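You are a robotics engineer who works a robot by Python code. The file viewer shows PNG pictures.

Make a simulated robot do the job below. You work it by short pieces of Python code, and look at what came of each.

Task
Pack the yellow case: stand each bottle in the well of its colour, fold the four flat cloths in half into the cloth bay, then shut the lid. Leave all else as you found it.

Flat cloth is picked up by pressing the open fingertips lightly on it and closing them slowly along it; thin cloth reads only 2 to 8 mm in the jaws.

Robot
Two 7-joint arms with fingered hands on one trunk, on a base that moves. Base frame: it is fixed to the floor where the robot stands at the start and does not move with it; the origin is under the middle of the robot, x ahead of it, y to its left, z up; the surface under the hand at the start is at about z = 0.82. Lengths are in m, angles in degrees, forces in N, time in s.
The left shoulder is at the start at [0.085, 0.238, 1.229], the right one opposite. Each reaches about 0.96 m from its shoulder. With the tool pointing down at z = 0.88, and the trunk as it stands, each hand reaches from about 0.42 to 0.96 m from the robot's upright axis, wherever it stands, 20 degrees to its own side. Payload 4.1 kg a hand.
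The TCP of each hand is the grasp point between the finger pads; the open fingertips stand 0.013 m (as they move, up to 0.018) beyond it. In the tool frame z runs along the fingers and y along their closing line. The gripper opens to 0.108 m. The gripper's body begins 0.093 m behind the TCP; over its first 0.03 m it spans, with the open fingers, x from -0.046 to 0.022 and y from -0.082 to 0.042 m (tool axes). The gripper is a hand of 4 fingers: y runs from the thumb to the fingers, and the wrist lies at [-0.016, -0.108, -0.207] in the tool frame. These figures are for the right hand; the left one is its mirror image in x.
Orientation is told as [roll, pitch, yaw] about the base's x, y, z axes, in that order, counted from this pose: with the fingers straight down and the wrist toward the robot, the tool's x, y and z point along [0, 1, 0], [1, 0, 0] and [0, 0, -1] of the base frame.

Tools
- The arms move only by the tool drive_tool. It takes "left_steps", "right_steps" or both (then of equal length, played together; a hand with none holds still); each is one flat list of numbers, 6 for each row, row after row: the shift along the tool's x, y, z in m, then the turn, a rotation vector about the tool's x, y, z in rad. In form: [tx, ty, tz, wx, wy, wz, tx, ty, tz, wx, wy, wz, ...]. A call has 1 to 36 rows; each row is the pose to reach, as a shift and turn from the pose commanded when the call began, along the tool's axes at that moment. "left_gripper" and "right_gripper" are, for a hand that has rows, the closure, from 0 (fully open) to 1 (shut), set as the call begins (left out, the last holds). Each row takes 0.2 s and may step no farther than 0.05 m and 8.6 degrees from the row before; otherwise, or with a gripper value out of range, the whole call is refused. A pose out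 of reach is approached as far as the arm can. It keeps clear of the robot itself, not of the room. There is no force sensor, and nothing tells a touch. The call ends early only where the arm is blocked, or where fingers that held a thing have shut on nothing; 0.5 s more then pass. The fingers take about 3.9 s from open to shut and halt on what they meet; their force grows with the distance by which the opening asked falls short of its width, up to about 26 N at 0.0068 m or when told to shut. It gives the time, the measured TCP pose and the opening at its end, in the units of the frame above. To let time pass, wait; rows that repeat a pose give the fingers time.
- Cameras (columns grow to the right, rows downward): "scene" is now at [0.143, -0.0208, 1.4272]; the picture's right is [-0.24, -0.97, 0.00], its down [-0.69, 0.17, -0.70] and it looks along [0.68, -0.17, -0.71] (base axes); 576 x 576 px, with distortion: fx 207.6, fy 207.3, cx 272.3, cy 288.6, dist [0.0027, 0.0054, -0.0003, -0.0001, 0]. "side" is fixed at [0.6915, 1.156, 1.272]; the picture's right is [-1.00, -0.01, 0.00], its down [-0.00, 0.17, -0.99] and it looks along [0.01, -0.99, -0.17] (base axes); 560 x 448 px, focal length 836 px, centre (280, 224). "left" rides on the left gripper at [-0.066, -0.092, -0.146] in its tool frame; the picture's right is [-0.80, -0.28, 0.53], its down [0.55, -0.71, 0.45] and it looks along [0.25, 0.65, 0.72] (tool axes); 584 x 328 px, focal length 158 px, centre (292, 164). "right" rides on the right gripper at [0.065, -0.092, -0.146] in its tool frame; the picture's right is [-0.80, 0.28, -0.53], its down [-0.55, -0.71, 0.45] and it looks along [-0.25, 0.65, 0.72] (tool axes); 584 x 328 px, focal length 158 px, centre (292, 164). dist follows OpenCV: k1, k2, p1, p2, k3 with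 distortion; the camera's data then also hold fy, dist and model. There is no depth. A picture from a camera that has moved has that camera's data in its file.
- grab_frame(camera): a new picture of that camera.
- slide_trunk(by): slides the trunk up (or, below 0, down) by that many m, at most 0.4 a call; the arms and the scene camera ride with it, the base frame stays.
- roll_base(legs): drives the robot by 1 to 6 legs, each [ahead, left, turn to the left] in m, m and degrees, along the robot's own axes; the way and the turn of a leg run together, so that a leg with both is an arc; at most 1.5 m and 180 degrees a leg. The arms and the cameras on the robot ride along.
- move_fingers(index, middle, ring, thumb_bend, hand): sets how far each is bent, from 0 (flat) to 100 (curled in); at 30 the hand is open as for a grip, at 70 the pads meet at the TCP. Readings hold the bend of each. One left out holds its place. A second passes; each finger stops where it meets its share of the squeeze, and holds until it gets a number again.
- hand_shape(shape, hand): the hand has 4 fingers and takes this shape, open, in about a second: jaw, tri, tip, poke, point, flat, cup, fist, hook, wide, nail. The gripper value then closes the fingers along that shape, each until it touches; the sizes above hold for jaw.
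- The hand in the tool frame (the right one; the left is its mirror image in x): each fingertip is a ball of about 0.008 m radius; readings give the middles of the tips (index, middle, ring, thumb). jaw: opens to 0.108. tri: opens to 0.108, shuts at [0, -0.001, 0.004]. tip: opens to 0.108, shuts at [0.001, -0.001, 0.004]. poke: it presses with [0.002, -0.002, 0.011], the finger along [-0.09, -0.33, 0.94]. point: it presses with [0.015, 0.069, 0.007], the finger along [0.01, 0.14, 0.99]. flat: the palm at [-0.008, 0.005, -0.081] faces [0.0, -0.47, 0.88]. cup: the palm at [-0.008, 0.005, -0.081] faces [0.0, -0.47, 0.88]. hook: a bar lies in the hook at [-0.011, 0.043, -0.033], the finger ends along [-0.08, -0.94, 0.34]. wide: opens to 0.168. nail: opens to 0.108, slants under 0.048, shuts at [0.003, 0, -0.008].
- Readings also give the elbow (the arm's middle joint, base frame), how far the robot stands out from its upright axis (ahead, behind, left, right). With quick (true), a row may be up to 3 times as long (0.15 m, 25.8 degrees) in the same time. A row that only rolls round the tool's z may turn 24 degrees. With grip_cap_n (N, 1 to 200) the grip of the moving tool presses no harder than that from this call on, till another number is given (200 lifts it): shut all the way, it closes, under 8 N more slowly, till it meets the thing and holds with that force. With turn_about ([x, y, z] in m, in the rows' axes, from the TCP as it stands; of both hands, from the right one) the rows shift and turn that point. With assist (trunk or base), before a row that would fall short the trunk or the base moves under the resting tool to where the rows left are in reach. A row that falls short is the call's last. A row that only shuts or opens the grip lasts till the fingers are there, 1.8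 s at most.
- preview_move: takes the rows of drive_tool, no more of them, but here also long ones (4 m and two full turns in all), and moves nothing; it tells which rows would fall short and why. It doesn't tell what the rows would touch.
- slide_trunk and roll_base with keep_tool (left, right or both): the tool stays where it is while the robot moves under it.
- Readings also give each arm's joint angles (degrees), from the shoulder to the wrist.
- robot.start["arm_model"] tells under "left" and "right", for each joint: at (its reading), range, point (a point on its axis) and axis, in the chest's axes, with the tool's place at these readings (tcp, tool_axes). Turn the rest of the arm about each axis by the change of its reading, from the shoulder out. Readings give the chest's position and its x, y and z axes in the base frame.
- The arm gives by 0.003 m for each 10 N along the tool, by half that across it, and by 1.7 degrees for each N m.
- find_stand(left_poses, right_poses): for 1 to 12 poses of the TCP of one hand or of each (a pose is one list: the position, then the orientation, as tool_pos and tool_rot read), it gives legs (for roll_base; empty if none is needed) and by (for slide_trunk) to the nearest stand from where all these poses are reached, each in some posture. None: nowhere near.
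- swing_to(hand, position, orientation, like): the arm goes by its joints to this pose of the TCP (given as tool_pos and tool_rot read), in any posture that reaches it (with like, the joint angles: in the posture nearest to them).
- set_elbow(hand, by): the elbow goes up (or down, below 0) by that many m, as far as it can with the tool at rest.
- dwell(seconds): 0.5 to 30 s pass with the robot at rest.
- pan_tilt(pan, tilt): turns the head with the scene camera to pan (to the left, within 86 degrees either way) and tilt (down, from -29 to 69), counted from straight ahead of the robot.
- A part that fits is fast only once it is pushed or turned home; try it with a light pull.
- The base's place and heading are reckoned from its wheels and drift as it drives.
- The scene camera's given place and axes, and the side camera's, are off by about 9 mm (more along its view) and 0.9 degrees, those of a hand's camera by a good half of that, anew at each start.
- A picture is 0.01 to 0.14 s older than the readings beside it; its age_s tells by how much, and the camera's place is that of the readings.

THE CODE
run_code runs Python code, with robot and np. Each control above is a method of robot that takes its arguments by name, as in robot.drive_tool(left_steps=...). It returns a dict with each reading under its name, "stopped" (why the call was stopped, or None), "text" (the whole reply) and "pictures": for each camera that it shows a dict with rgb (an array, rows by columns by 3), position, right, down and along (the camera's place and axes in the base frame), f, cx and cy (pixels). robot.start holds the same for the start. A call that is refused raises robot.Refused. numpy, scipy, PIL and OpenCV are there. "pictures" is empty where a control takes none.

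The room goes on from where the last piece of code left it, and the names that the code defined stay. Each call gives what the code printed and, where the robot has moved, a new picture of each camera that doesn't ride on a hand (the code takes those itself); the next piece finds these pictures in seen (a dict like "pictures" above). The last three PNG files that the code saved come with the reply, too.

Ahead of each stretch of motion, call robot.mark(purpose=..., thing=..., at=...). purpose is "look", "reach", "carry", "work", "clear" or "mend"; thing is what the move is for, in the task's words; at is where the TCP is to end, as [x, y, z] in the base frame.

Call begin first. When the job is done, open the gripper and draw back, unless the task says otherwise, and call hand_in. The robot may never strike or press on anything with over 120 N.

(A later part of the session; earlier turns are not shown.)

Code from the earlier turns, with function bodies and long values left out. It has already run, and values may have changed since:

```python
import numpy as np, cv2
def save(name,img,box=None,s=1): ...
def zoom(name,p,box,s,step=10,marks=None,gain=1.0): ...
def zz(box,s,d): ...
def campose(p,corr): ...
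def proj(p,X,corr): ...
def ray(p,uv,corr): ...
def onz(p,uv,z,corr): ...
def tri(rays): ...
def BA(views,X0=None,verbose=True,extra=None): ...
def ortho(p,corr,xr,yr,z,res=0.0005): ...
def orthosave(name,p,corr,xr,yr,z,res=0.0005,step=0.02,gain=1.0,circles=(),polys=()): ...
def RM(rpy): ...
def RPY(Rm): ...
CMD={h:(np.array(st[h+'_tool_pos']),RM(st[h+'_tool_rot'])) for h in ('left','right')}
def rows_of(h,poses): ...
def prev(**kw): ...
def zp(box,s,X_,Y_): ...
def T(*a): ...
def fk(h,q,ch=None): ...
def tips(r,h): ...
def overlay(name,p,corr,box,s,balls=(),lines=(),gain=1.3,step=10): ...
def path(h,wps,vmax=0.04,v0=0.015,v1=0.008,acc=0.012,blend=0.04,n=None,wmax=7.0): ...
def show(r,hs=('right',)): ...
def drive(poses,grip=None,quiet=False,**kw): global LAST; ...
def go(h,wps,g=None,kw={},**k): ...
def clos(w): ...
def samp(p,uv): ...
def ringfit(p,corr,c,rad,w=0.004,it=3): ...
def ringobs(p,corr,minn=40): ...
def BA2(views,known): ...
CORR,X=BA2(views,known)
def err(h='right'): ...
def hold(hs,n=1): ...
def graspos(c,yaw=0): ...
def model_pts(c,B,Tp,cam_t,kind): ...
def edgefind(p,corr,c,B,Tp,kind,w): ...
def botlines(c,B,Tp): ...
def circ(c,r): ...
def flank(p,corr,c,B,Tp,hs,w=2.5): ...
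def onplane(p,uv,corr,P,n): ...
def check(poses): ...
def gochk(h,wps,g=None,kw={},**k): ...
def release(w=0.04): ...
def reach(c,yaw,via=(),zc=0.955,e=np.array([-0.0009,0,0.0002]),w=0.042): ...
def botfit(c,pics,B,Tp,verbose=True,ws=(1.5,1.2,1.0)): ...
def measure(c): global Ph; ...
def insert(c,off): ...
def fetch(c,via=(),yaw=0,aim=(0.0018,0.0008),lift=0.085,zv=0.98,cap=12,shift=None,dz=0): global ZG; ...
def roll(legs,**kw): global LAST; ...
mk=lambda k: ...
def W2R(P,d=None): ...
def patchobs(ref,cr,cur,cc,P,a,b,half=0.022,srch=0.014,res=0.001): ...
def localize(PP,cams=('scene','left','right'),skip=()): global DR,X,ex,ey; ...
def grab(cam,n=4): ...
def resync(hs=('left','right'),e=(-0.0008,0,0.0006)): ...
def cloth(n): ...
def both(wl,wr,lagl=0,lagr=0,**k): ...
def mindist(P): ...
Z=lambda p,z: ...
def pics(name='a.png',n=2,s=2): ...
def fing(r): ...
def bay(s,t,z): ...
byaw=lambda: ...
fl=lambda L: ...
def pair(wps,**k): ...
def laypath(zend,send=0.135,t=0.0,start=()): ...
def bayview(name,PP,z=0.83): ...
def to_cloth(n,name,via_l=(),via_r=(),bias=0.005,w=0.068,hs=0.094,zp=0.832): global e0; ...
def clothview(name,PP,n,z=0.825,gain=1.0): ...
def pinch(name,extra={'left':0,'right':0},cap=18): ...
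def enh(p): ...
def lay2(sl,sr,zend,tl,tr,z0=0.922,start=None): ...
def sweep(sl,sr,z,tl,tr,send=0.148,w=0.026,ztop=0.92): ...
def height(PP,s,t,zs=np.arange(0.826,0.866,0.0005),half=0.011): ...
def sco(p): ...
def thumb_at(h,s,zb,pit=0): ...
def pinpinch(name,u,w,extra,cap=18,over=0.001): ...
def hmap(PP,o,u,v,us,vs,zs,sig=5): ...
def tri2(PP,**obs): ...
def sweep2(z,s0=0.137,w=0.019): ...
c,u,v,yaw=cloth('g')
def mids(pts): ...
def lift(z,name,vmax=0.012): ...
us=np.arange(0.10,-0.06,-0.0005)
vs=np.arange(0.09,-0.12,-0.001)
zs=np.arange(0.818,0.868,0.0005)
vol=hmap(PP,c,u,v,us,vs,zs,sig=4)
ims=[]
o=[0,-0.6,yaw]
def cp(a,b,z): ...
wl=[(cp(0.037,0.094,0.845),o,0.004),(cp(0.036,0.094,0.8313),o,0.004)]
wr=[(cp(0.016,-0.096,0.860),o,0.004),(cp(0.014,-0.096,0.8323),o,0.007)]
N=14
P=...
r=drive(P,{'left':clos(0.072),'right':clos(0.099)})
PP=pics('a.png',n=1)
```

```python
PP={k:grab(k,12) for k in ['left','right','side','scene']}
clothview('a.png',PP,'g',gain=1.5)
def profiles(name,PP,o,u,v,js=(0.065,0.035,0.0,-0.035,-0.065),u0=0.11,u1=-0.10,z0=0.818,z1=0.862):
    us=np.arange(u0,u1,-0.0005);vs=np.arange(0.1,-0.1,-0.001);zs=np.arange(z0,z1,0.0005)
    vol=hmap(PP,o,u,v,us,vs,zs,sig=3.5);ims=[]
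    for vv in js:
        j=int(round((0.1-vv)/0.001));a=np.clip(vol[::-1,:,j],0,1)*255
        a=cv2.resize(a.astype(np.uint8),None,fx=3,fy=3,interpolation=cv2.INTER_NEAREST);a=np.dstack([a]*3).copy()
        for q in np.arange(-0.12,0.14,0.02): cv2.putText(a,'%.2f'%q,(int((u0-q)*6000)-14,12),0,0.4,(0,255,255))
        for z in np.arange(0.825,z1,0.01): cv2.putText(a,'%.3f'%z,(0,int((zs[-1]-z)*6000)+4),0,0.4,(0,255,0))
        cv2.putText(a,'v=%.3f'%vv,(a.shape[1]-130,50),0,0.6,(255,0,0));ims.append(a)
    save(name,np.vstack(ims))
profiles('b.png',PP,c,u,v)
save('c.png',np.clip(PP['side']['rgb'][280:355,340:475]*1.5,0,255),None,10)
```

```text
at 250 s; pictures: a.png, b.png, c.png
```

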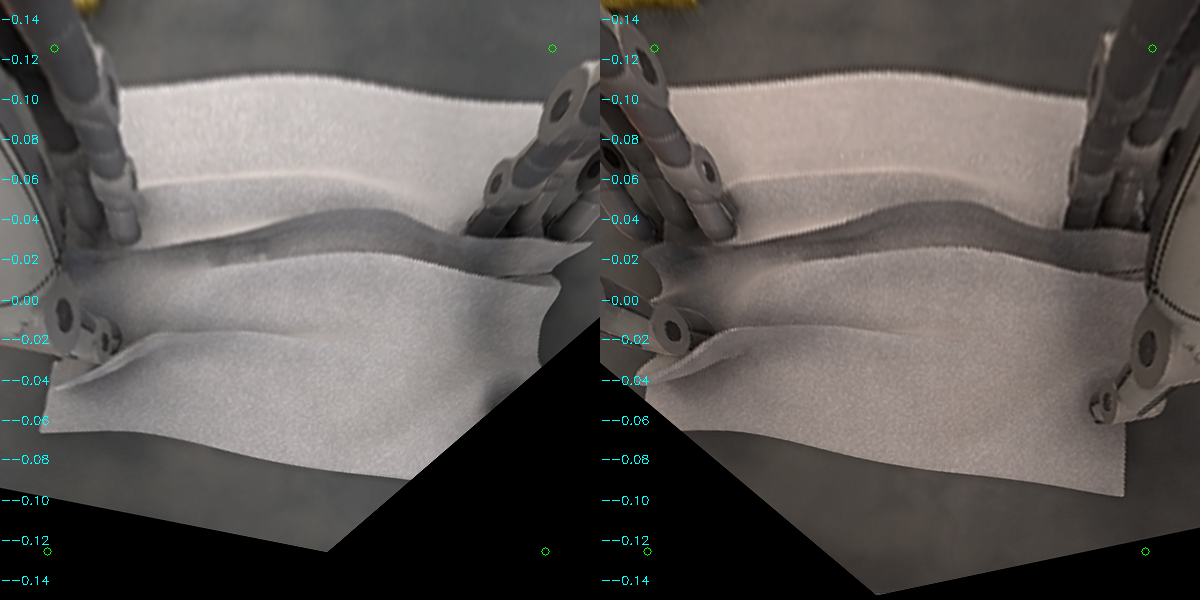

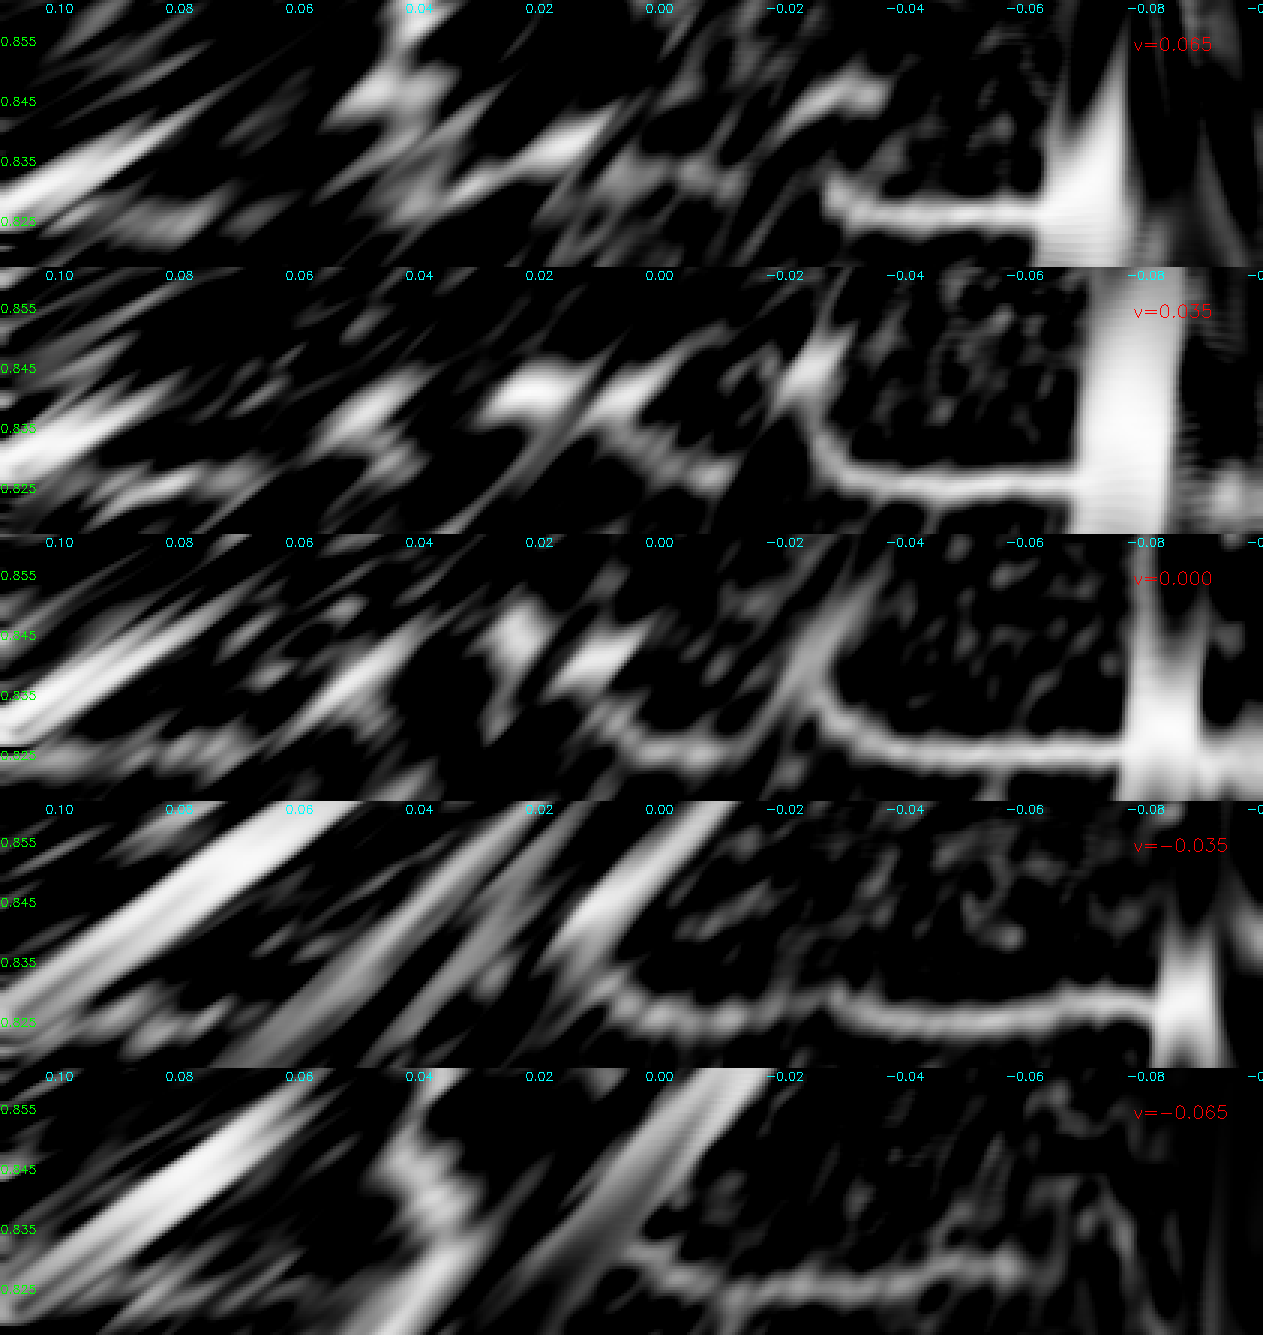

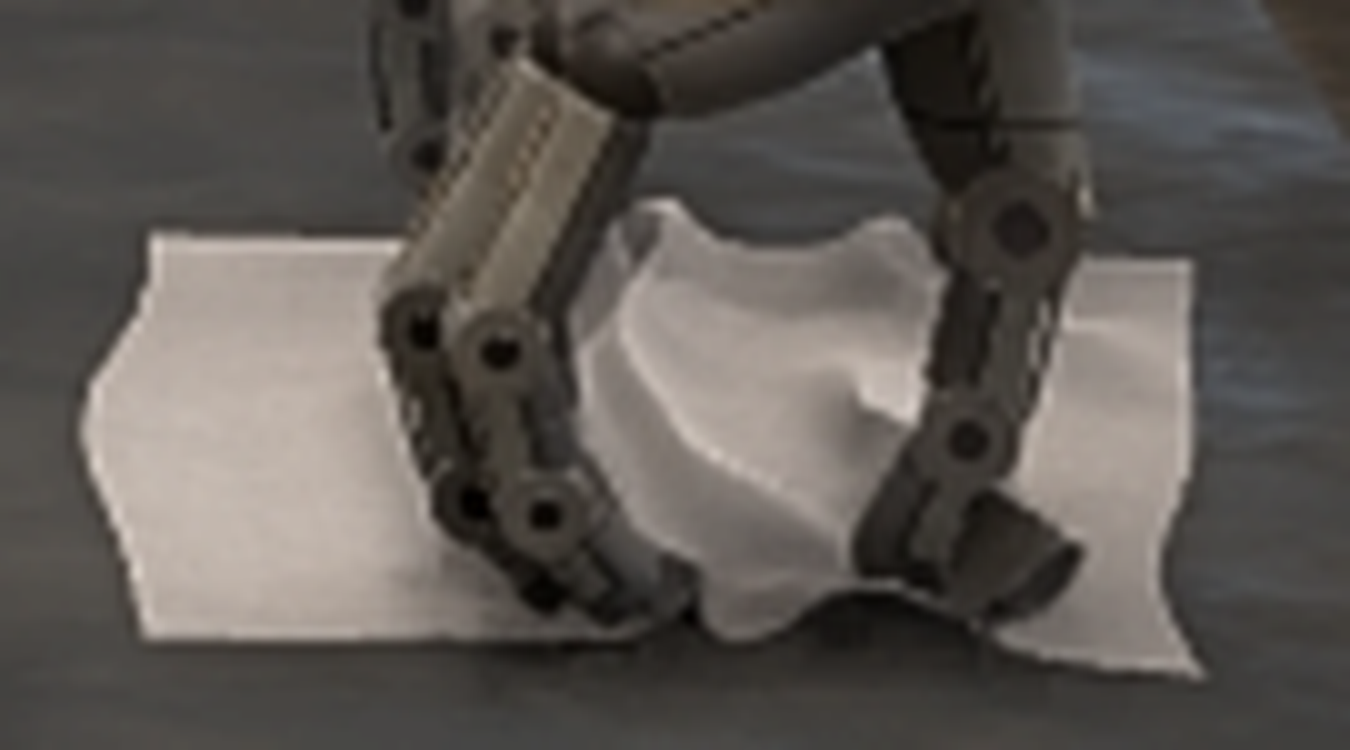

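```python
for pit in (-2,-6,-10):
  for uend in (-0.075,-0.09):
    oo=[0,pit,yaw]
    print(pit,uend,prev(left=[(cp(0.0,0.094,0.86),oo),(cp(0.0,0.094,0.84),oo),(cp(uend,0.094,0.84),oo),(cp(uend,0.094,0.86),oo),(cp(-0.02,0.094,0.86),o),(cp(-0.02,0.094,0.832),o)],
       right=[(cp(-0.02,-0.094,0.86),oo),(cp(-0.02,-0.094,0.84),oo),(cp(uend,-0.094,0.84),oo),(cp(uend,-0.094,0.86),oo),(cp(-0.02,-0.094,0.86),o),(cp(-0.02,-0.094,0.832),o)])[:420])
# table edge and case corner in cloth coords
print([(X[k]-c)@np.array([u,v]).T for k in ('k_FR',)])
s_=np.arange(0.2,-0.2,-0.0005);G=Z(c,0.8235)+s_[:,None,None]*u+s_[None,:,None]*v;out=[]
for k in ('scene','left'):
    uv=proj(PP[k],G.reshape(-1,3),CORR[k]).reshape(len(s_),len(s_),2).astype(np.float32)
    im=np.clip(cv2.remap(PP[k]['rgb'],uv[...,0],uv[...,1],cv2.INTER_CUBIC)*1.5,0,255).astype(np.uint8)
    for q in np.arange(-0.18,0.2,0.02): cv2.putText(im,'-%.2f'%q,(0,int((0.2-q)/0.0005)+4),0,0.4,(0,255,255))
    out.append(im)
save('a.png',np.hstack(out))
```

```text
-2 -0.075 every row is in reach
left fingertips at the last pose, as now bent (base frame): [[0.466, -0.216, 0.827], [0.474, -0.197, 0.828], [0.467, -0.18, 0.832], [0.415, -0.202, 0.828]]
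right fingertips at the last pose, as now bent (base frame): [[0.471, -0.386, 0.828], [0.475, -0.406, 0.828], [0.464, -0.423, 0.832], [0.382, -0.393, 0.828]]
-2 -0.09 every row is in reach
left fingertips at the last pose, as now bent (base frame): [[0.466, -0.216, 0.827], [0.474, -0.197, 0.828], [0.467, -0.18, 0.832], [0.415, -0.202, 0.828]]
right fingertips at the last pose, as now bent (base frame): [[0.471, -0.386, 0.828], [0.475, -0.406, 0.828], [0.464, -0.423, 0.832], [0.382, -0.393, 0.828]]
-6 -0.075 every row is in reach
left fingertips at the last pose, as now bent (base frame): [[0.466, -0.216, 0.827], [0.474, -0.197, 0.828], [0.467, -0.18, 0.832], [0.415, -0.202, 0.828]]
right fingertips at the last pose, as now bent (base frame): [[0.471, -0.386, 0.828], [0.475, -0.406, 0.828], [0.464, -0.423, 0.832], [0.382, -0.393, 0.828]]
-6 -0.09 every row is in reach
left fingertips at the last pose, as now bent (base frame): [[0.466, -0.216, 0.827], [0.474, -0.197, 0.828], [0.467, -0.18, 0.832], [0.415, -0.202, 0.828]]
right fingertips at the last pose, as now bent (base frame): [[0.471, -0.386, 0.828], [0.475, -0.406, 0.828], [0.464, -0.423, 0.832], [0.382, -0.393, 0.828]]
-10 -0.075 every row is in reach
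left fingertips at the last pose, as now bent (base frame): [[0.466, -0.216, 0.827], [0.474, -0.197, 0.828], [0.467, -0.18, 0.832], [0.415, -0.202, 0.828]]
right fingertips at the last pose, as now bent (base frame): [[0.471, -0.386, 0.828], [0.475, -0.406, 0.828], [0.464, -0.423, 0.832], [0.382, -0.393, 0.828]]
-10 -0.09 every row is in reach
left fingertips at the last pose, as now bent (base frame): [[0.466, -0.216, 0.827], [0.474, -0.197, 0.828], [0.467, -0.18, 0.832], [0.415, -0.202, 0.828]]
right fingertips at the last pose, as now bent (base frame): [[0.471, -0.386, 0.828], [0.475, -0.406, 0.828], [0.464, -0.423, 0.832], [0.382, -0.393, 0.828]]
[array([0.1515, 0.1029])]
at 250 s; pictures: scene, side, a.png
```

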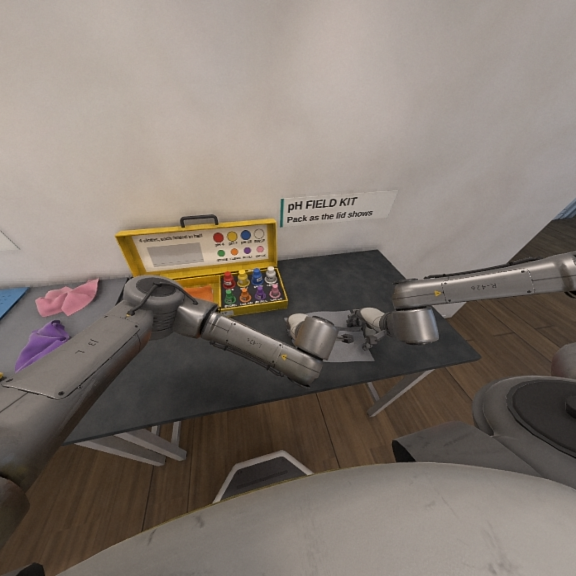

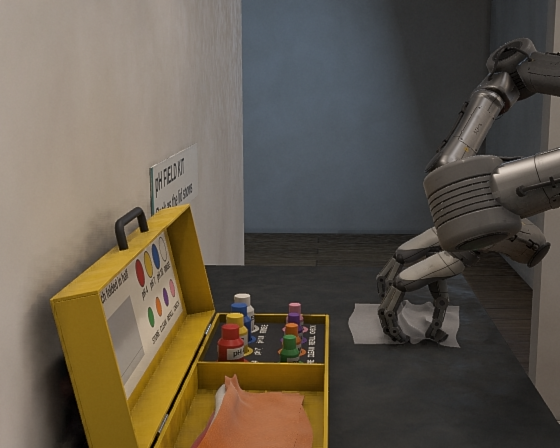

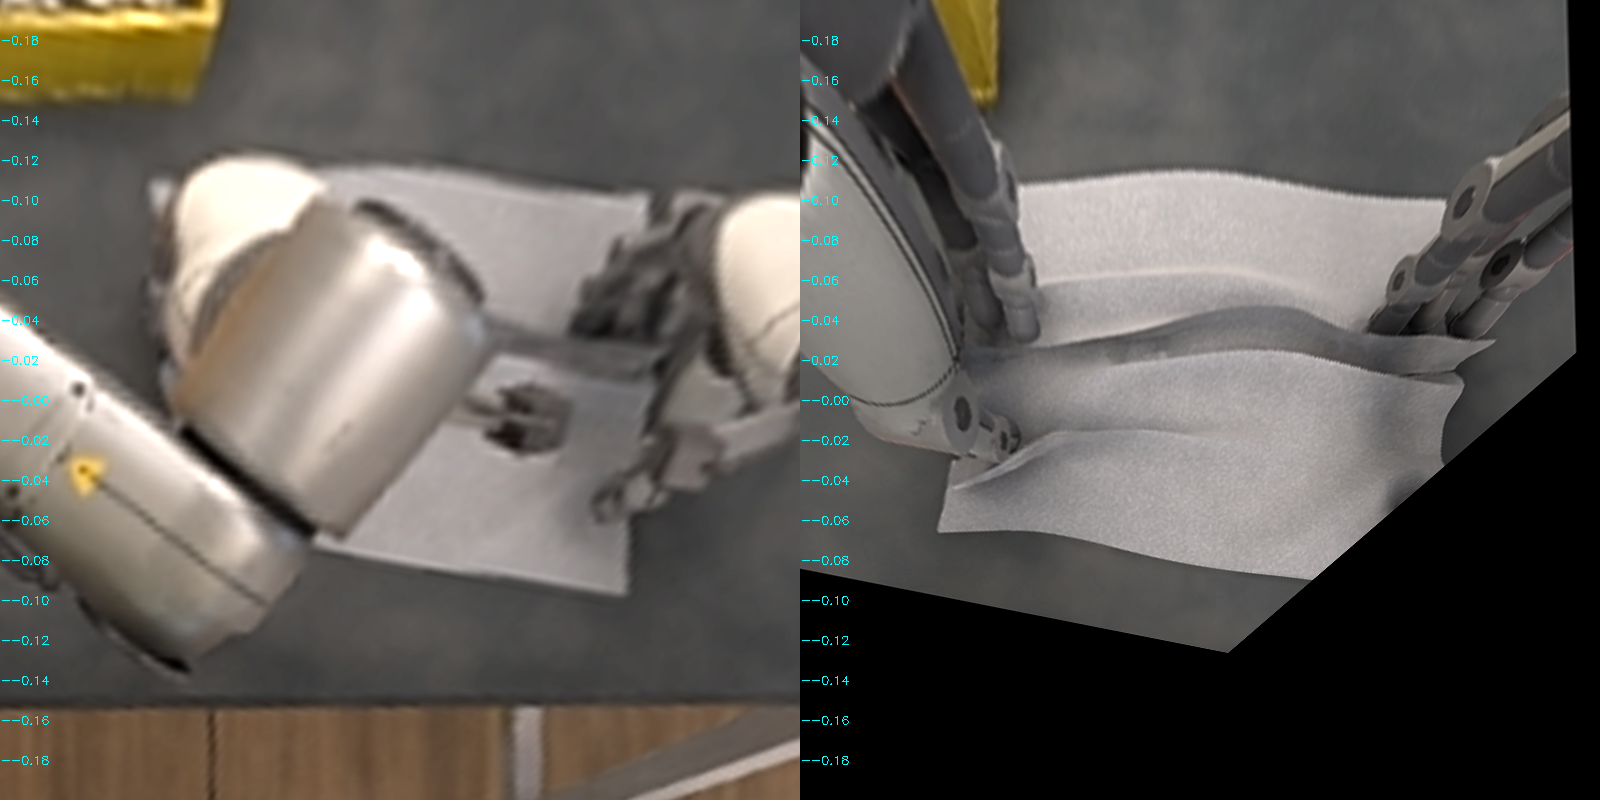

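```python
op=[0,-10,yaw]
pl=(CMD['left'][0]-c)@np.array([u,v]).T;pr=(CMD['right'][0]-c)@np.array([u,v]).T
wl=[(cp(pl[0],0.094,0.864),[0,-4,yaw],0.015),(cp(-0.023,0.095,0.864),op,0.012),(cp(-0.023,0.095,0.8366),op,0.008)]
wr=[(cp(pr[0],-0.096,0.864),[0,-4,yaw],0.015),(cp(-0.053,-0.094,0.864),op,0.012),(cp(-0.053,-0.094,0.8378),op,0.008)]
P=both(wl,wr,v0=0.006,v1=0.003,acc=0.006,blend=0.012)
nD=11
for h,u0,v0_,z0 in (('left',-0.023,0.095,0.8366),('right',-0.053,-0.094,0.8378)):
    P[h]+=[(cp(u0+(-0.106-u0)*(0.5-0.5*np.cos(np.pi*(i+1)/nD))*0.5+(-0.106-u0)*(i+1)/nD*0.5,v0_,z0),RM(op)) for i in range(nD)]
print(len(P['left']));assert check(P)
robot.mark(purpose='mend',thing='grey cloth',at=list(map(float,P['right'][-1][0])))
r=drive(P,{'left':clos(0.048),'right':clos(0.048)});fing(r)
PP=pics('a.png',n=2)
def cv4(name,PP,gain=1.5,lim=0.17):
    s_=np.arange(lim,-lim,-0.0005);G=Z(c,0.8245)+s_[:,None,None]*u+s_[None,:,None]*v;out=[]
    for k in ('left','right'):
        uv=proj(PP[k],G.reshape(-1,3),CORR[k]).reshape(len(s_),len(s_),2).astype(np.float32)
        im=np.clip(cv2.remap(PP[k]['rgb'],uv[...,0],uv[...,1],cv2.INTER_CUBIC)*gain,0,255).astype(np.uint8)
        for q in np.arange(-0.16,0.17,0.02): cv2.putText(im,'-%.2f'%q,(0,int((lim-q)/0.0005)+4),0,0.4,(0,255,255))
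        out.append(im)
    save(name,np.hstack(out))
cv4('b.png',PP)
save('c.png',np.clip(PP['side']['rgb'][260:370,330:530]*1.5,0,255),None,6)
```

```text
20
left t 251.2 pos [0.4484, -0.2052, 0.8632] rot [-0.2, -6.8, -4.1] w 0.0458 err mm [95.4 -7.5 26.6] stopped stopped in row 5 (right hand): the held thing left the tool; the commanded pose is now the measured one
right t 251.2 pos [0.4135, -0.3913, 0.8631] rot [0.2, -6.7, -4.1] w 0.0482 err mm [73.9 -5.1 25.3] stopped stopped in row 5 (right hand): the held thing left the tool; the commanded pose is now the measured one
!! time_s: 251.2
left_tool_pos: [0.4484, -0.2052, 0.8632]
left_tool_rot: [-0.2, -6.8, -4.1]
left_gripper_width: 0.0458
left_shape: jaw
left_bend: [52.0, 52.0, 52.0, 53.0]
left_fingertips: [[-0.0089, 0.0309, 0.0051], [0.0096, 0.0321, 0.0038], [0.0291, 0.0313, -0.0002], [0.0035, -0.0325, 0.0032]]
left_joint angles: [77.0, 2.6, -99.0, 110.5, 30.0, -101.3, 125.8]
left_elbow: [0.454, 0.129, 1.117]
right_tool_pos: [0.4135, -0.3913, 0.8631]
right_tool_rot: [0.2, -6.7, -4.1]
right_gripper_width: 0.0482
right_shape: jaw
right_bend: [52.0, 52.0, 52.0, 51.0]
right_fingertips: [[0.0091, 0.0312, 0.004], [-0.0103, 0.0326, 0.0037], [-0.0286, 0.0322, -0.0004], [-0.0027, -0.0315, 0.0029]]
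right_joint angles: [39.7, 98.1, -72.5, 139.9, -163.5, 49.8, -87.1]
right_elbow: [0.147, -0.617, 1.275]
left joints allow a turn about the tool's z of: [140.0, -50.0]
right joints allow a turn about the tool's z of: [50.0, -30.0]
trunk travel left (down, up): [-0.727, 0.213]
robot x, y, heading: [0.0085, -0.0024, -0.8]
stands out: [0.52, 0.29, 0.31, 0.7]
chest position: [0.0127, -0.0047, 1.22]
chest axes: [[0.9998, -0.0174, -0.0033], [0.0174, 0.9998, 0.0024], [0.0033, -0.0024, 1.0]]
head pan, tilt: [-13.7, 45.3]
stopped in row 5 (right hand): the held thing left the tool; the commanded pose is now the measured one
left 0.0458 [52.0, 52.0, 52.0, 53.0] [[-0.0089, 0.0309, 0.0051], [0.0096, 0.0321, 0.0038], [0.0291, 0.0313, -0.0002], [0.0035, -0.0325, 0.0032]]
right 0.0482 [52.0, 52.0, 52.0, 51.0] [[0.0091, 0.0312, 0.004], [-0.0103, 0.0326, 0.0037], [-0.0286, 0.0322, -0.0004], [-0.0027, -0.0315, 0.0029]]
at 251 s; pictures: scene, side, a.png, b.png, c.png
```

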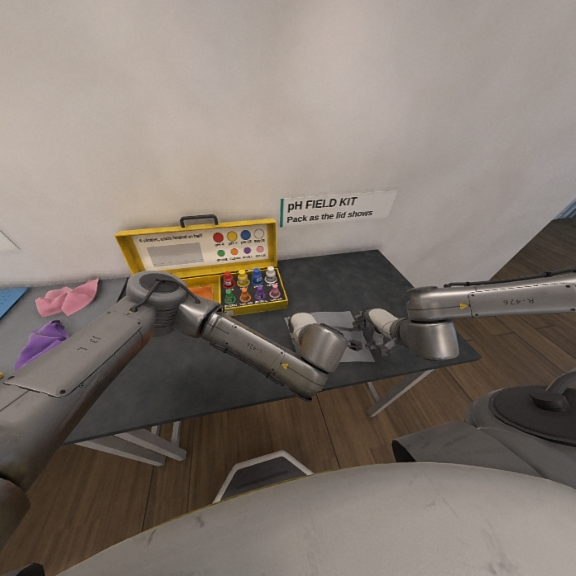

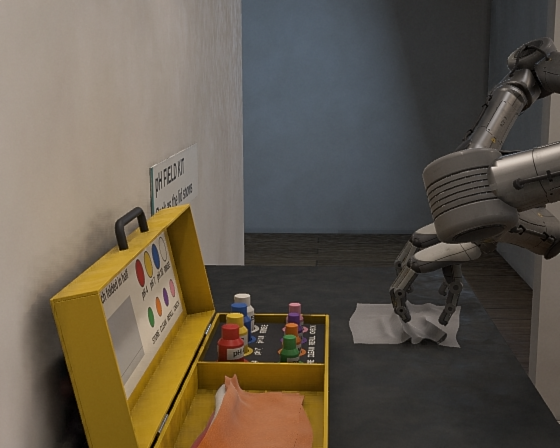

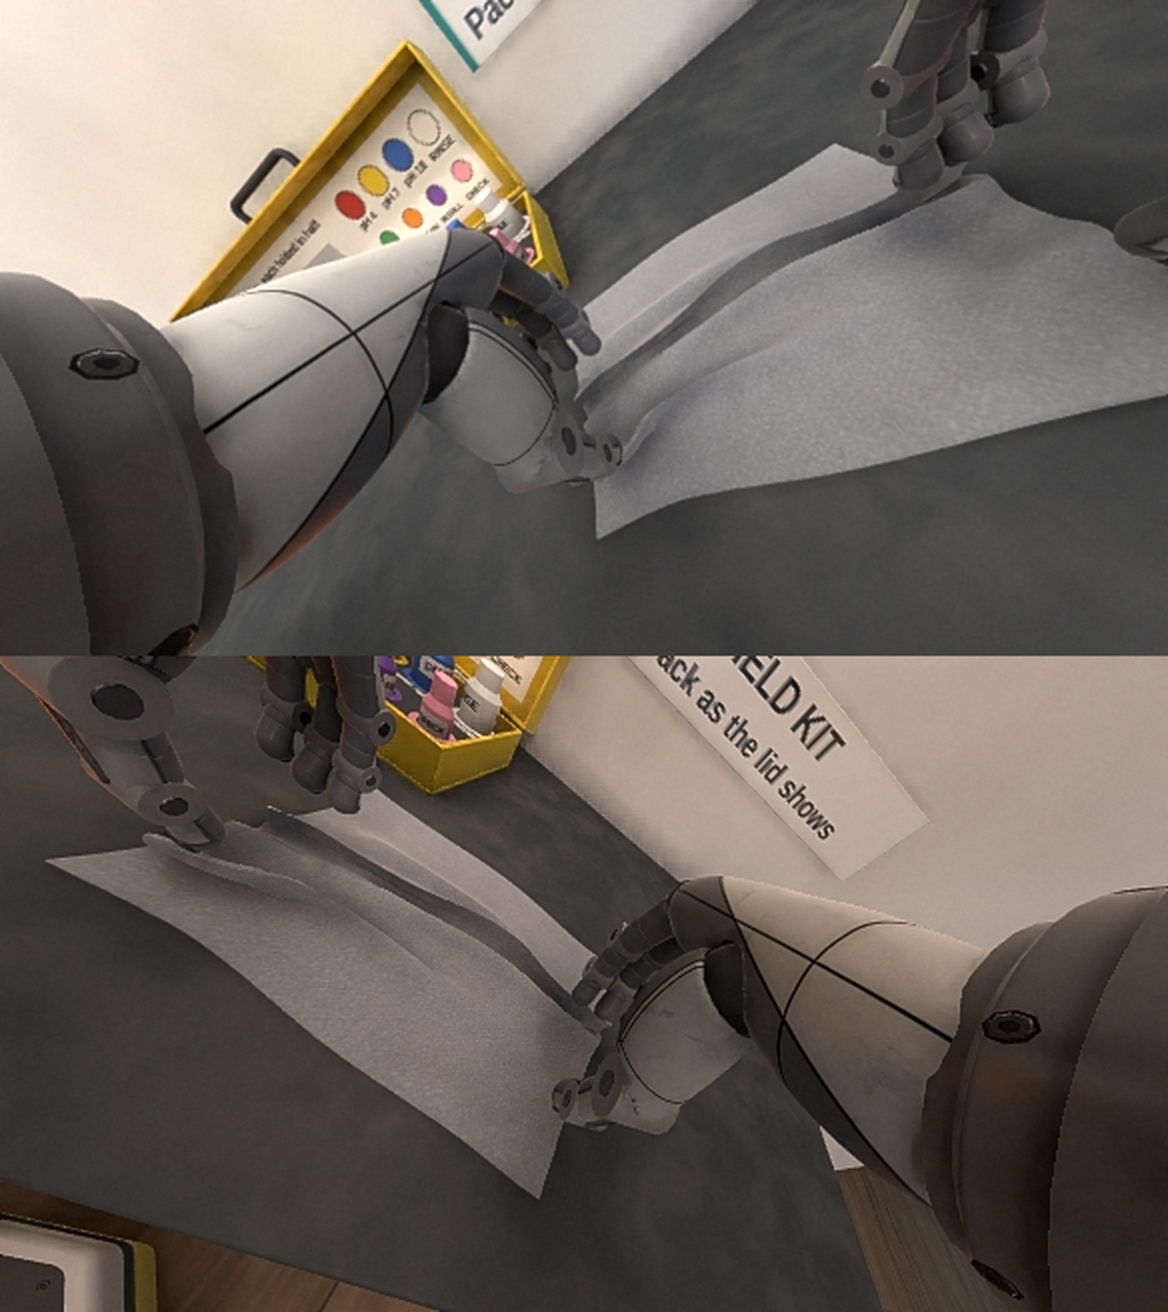

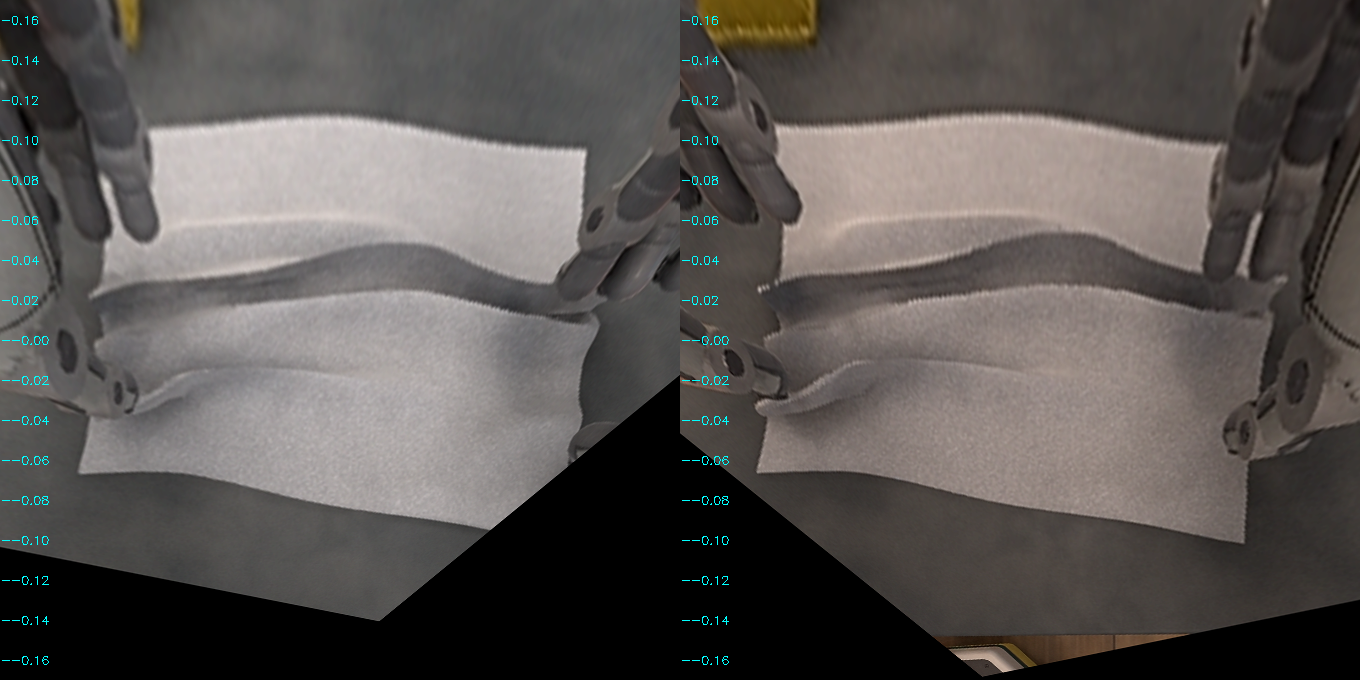

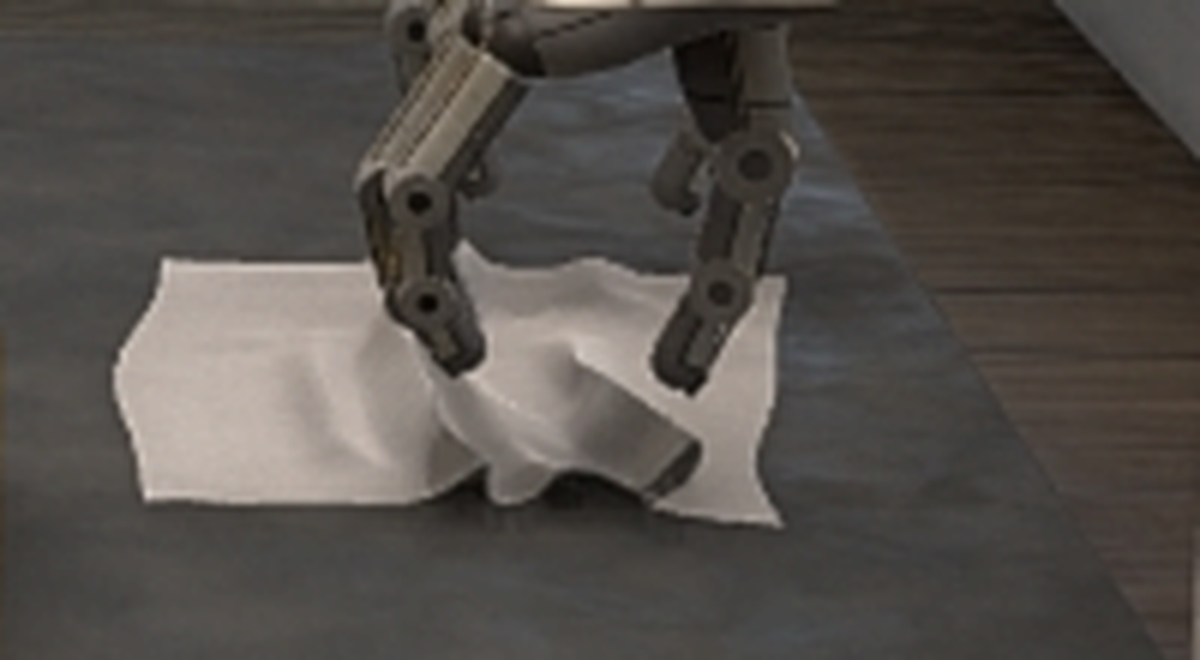

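```python
resync(('left',),e=(-0.0005,0,-0.0005));resync(('right',),e=(-0.001,0.0005,-0.0003))
wl=[(cp(-0.023,0.095,0.862),op,0.010),(cp(-0.023,0.095,0.8366),op,0.008)]
wr=[(cp(-0.054,-0.091,0.862),op,0.010),(cp(-0.054,-0.091,0.8378),op,0.008)]
P=both(wl,wr,v0=0.006,v1=0.003,acc=0.006,blend=0.012)
for h,u0,v0_,z0 in (('left',-0.023,0.095,0.8366),('right',-0.054,-0.091,0.8378)):
    P[h]+=[(cp(u0+(-0.106-u0)*(0.5-0.5*np.cos(np.pi*(i+1)/nD))*0.5+(-0.106-u0)*(i+1)/nD*0.5,v0_,z0),RM(op)) for i in range(nD)]
print(len(P['left']));assert check(P)
robot.mark(purpose='mend',thing='grey cloth',at=list(map(float,P['right'][-1][0])))
r=drive(P);fing(r)
PP=pics('a.png',n=2);cv4('b.png',PP)
save('c.png',np.clip(PP['side']['rgb'][260:370,330:530]*1.5,0,255),None,6)
```

```text
17
left t 255.1 pos [0.3533, -0.1979, 0.838] rot [0.0, -9.7, -4.1] w 0.0484 err mm [ 0.3 -0.2  1.4] stopped None
right t 255.1 pos [0.3398, -0.383, 0.8398] rot [0.0, -10.0, -4.1] w 0.0482 err mm [0.  0.2 2. ] stopped None
left 0.0484 [52.0, 52.0, 52.0, 52.0] [[-0.0089, 0.0309, 0.0051], [0.0099, 0.031, 0.0047], [0.0291, 0.0313, -0.0002], [0.0035, -0.0325, 0.0032]]
right 0.0482 [52.0, 52.0, 52.0, 52.0] [[0.0085, 0.0321, 0.0033], [-0.0103, 0.0326, 0.0037], [-0.0286, 0.0322, -0.0004], [-0.0027, -0.0315, 0.0029]]
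at 255 s; pictures: scene, side, a.png, b.png, c.png
```

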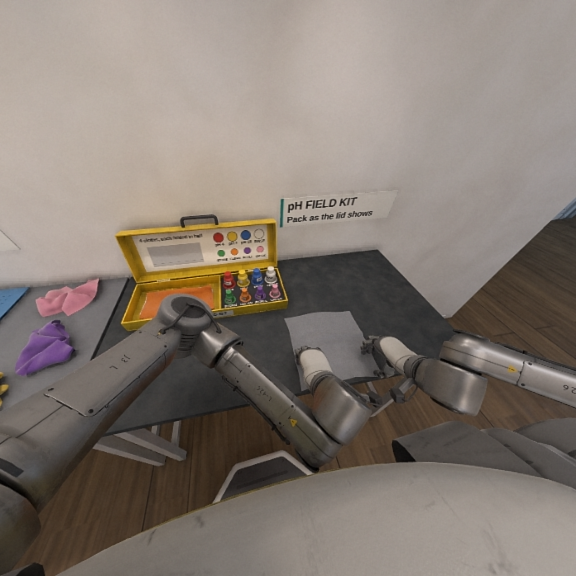

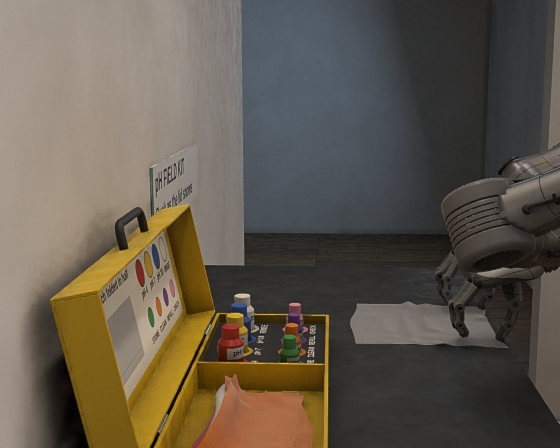

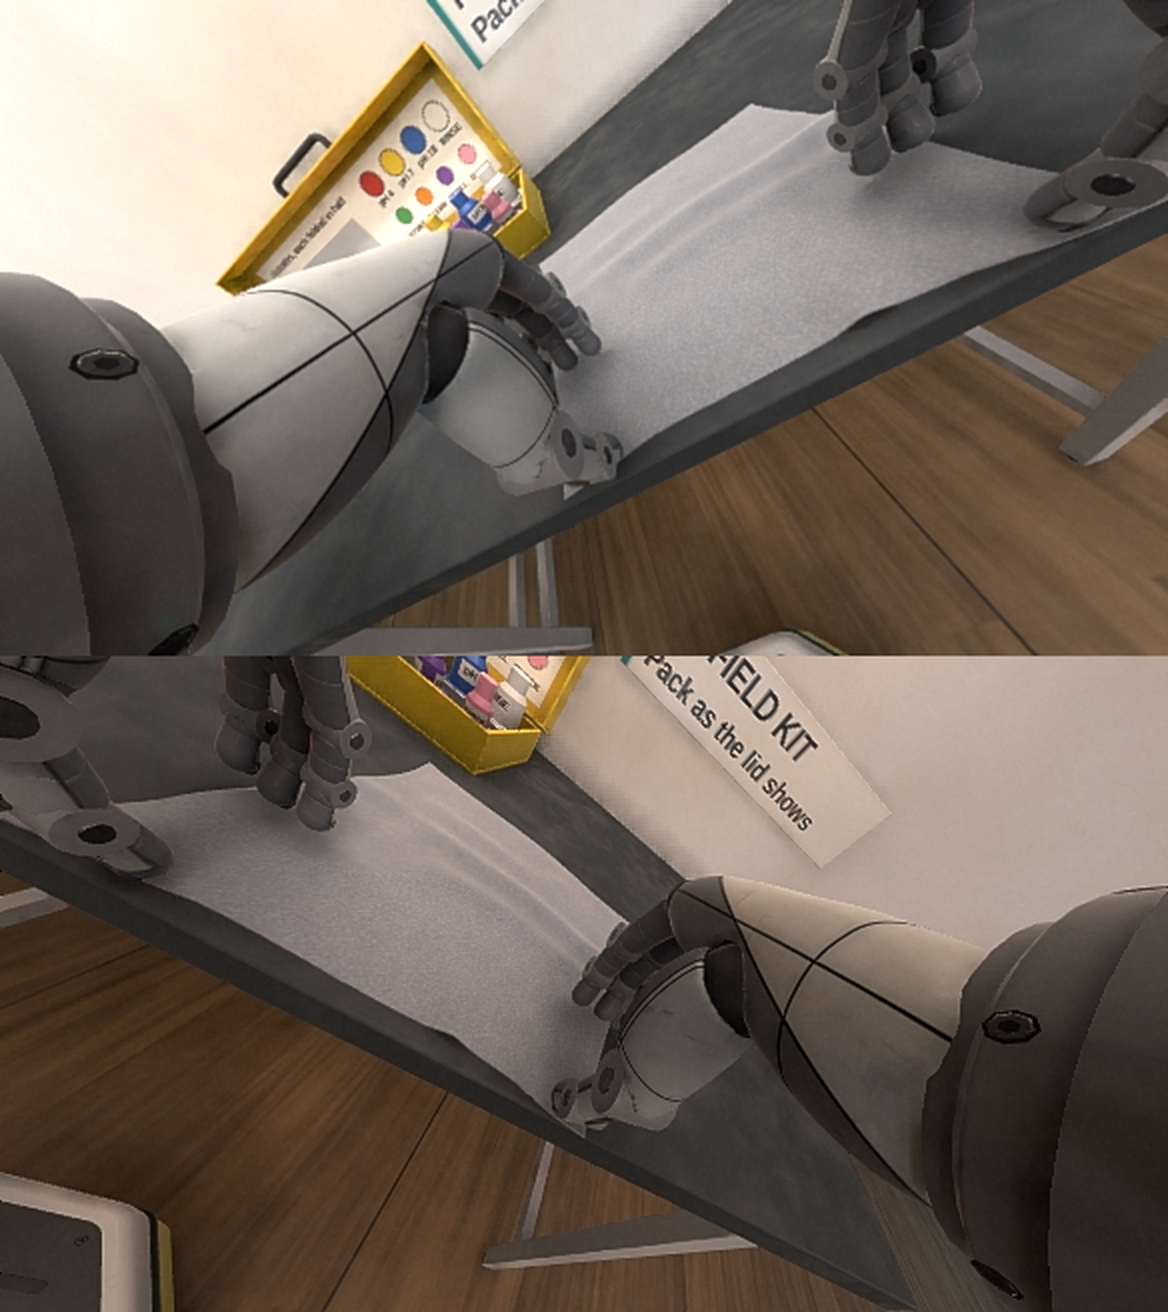

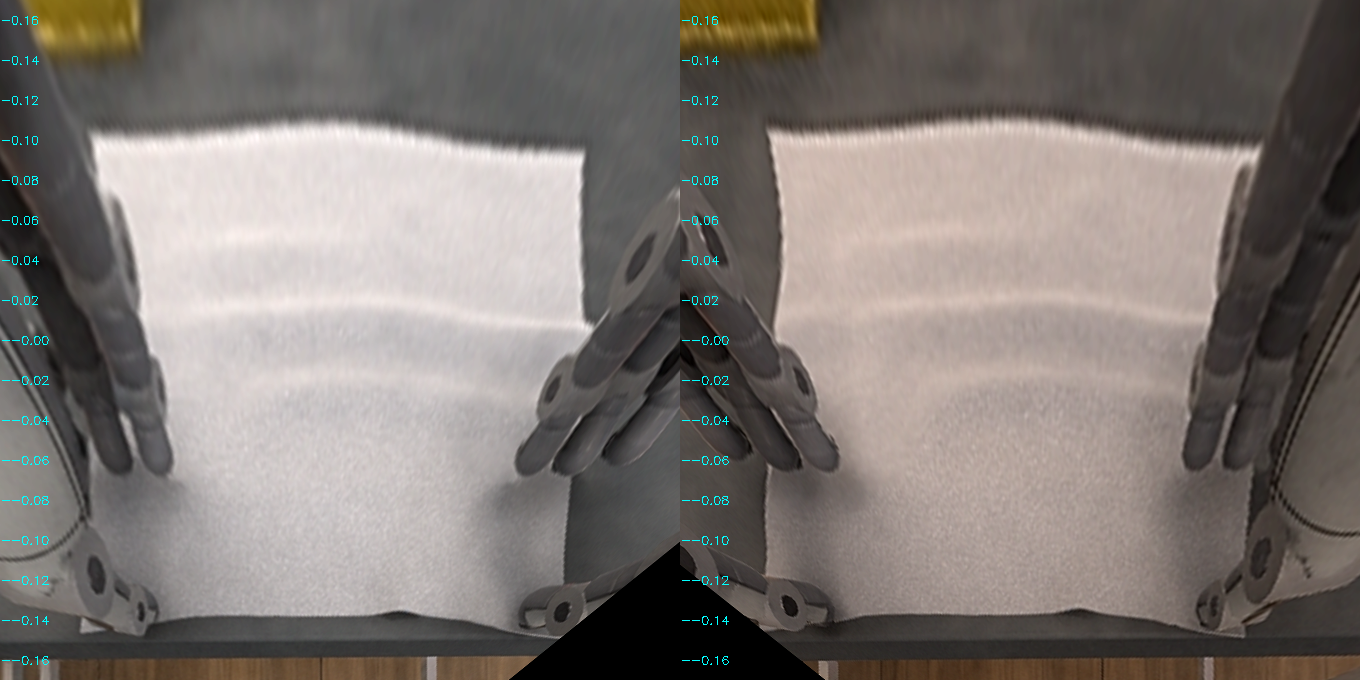

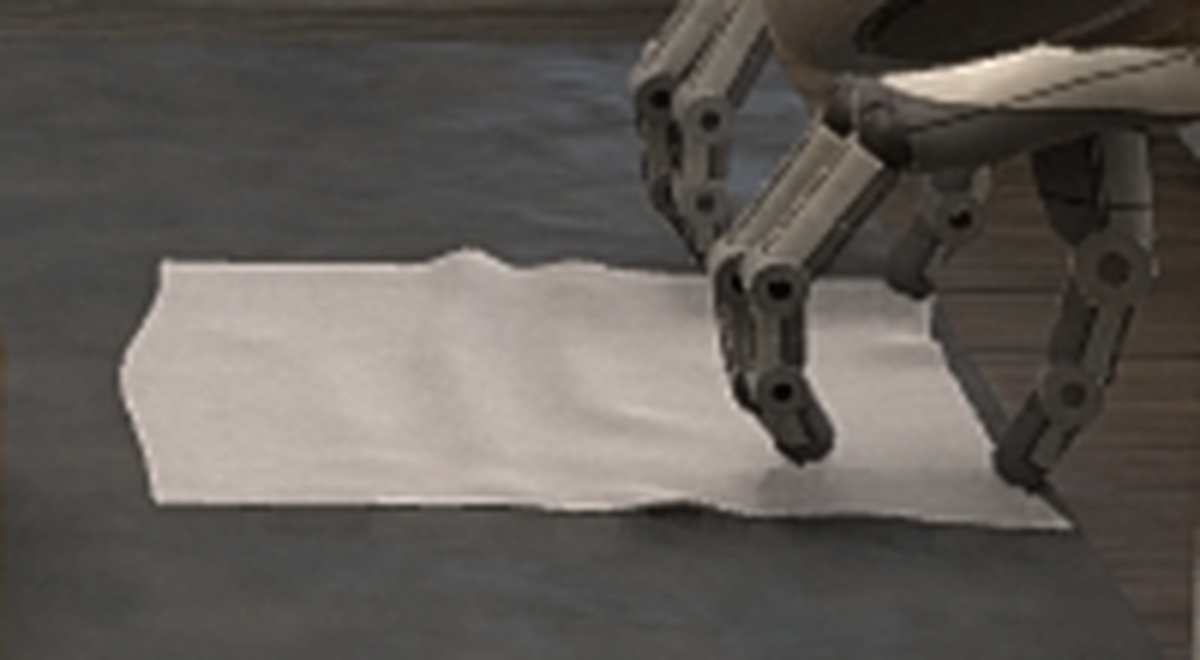

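```python
ul,ur=-0.017,-0.022
wl=[(cp(-0.104,0.095,0.853),[0,-8,yaw],0.012),(cp(ul,0.093,0.853),o,0.025),(cp(ul,0.093,0.8316),o,0.006)]
wr=[(cp(-0.104,-0.091,0.853),[0,-8,yaw],0.012),(cp(ur,-0.089,0.853),o,0.025),(cp(ur,-0.089,0.8327),o,0.006)]
P=both(wl,wr,v0=0.004,v1=0.003,acc=0.008,blend=0.012);print(len(P['left']));assert check(P)
robot.mark(purpose='reach',thing='grey cloth',at=list(map(float,P['right'][-1][0])))
r=drive(P,{'left':clos(0.042),'right':clos(0.042)});fing(r)
PP=pics('a.png',n=3);cv4('b.png',PP)
for h in CMD: print(h,(tips(r,h)-c)@np.array([u,v,[0,0,1]]).T)
save('c.png',np.clip(PP['side']['rgb'][260:370,330:530]*1.5,0,255),None,6)
```

```text
10
left t 257.6 pos [0.4413, -0.2061, 0.8329] rot [0.0, -0.7, -4.0] w 0.0404 err mm [-0.4 -0.1  1.3] stopped None
right t 257.6 pos [0.4225, -0.3865, 0.8339] rot [-0.2, -0.8, -4.2] w 0.0427 err mm [-1.2  0.7  1.2] stopped None
left 0.0404 [54.0, 55.0, 54.0, 55.0] [[-0.0083, 0.0291, 0.0053], [0.0096, 0.0282, 0.0041], [0.0272, 0.0291, 0.0], [0.002, -0.0296, 0.0025]]
right 0.0427 [54.0, 55.0, 54.0, 53.0] [[0.0092, 0.0285, 0.0037], [-0.0098, 0.0283, 0.0038], [-0.0272, 0.0294, -0.0001], [-0.0022, -0.0296, 0.0032]]
left [[ 0.0118  0.0846  0.0032]
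 [ 0.0109  0.1025  0.0044]
 [ 0.0117  0.1201  0.0085]
 [-0.0469  0.0948  0.0053]]
right [[ 0.0053 -0.0793  0.0058]
 [ 0.0051 -0.0983  0.0058]
 [ 0.0061 -0.1157  0.0098]
 [-0.0528 -0.0906  0.0056]]
at 258 s; pictures: scene, side, a.png, b.png, c.png
```

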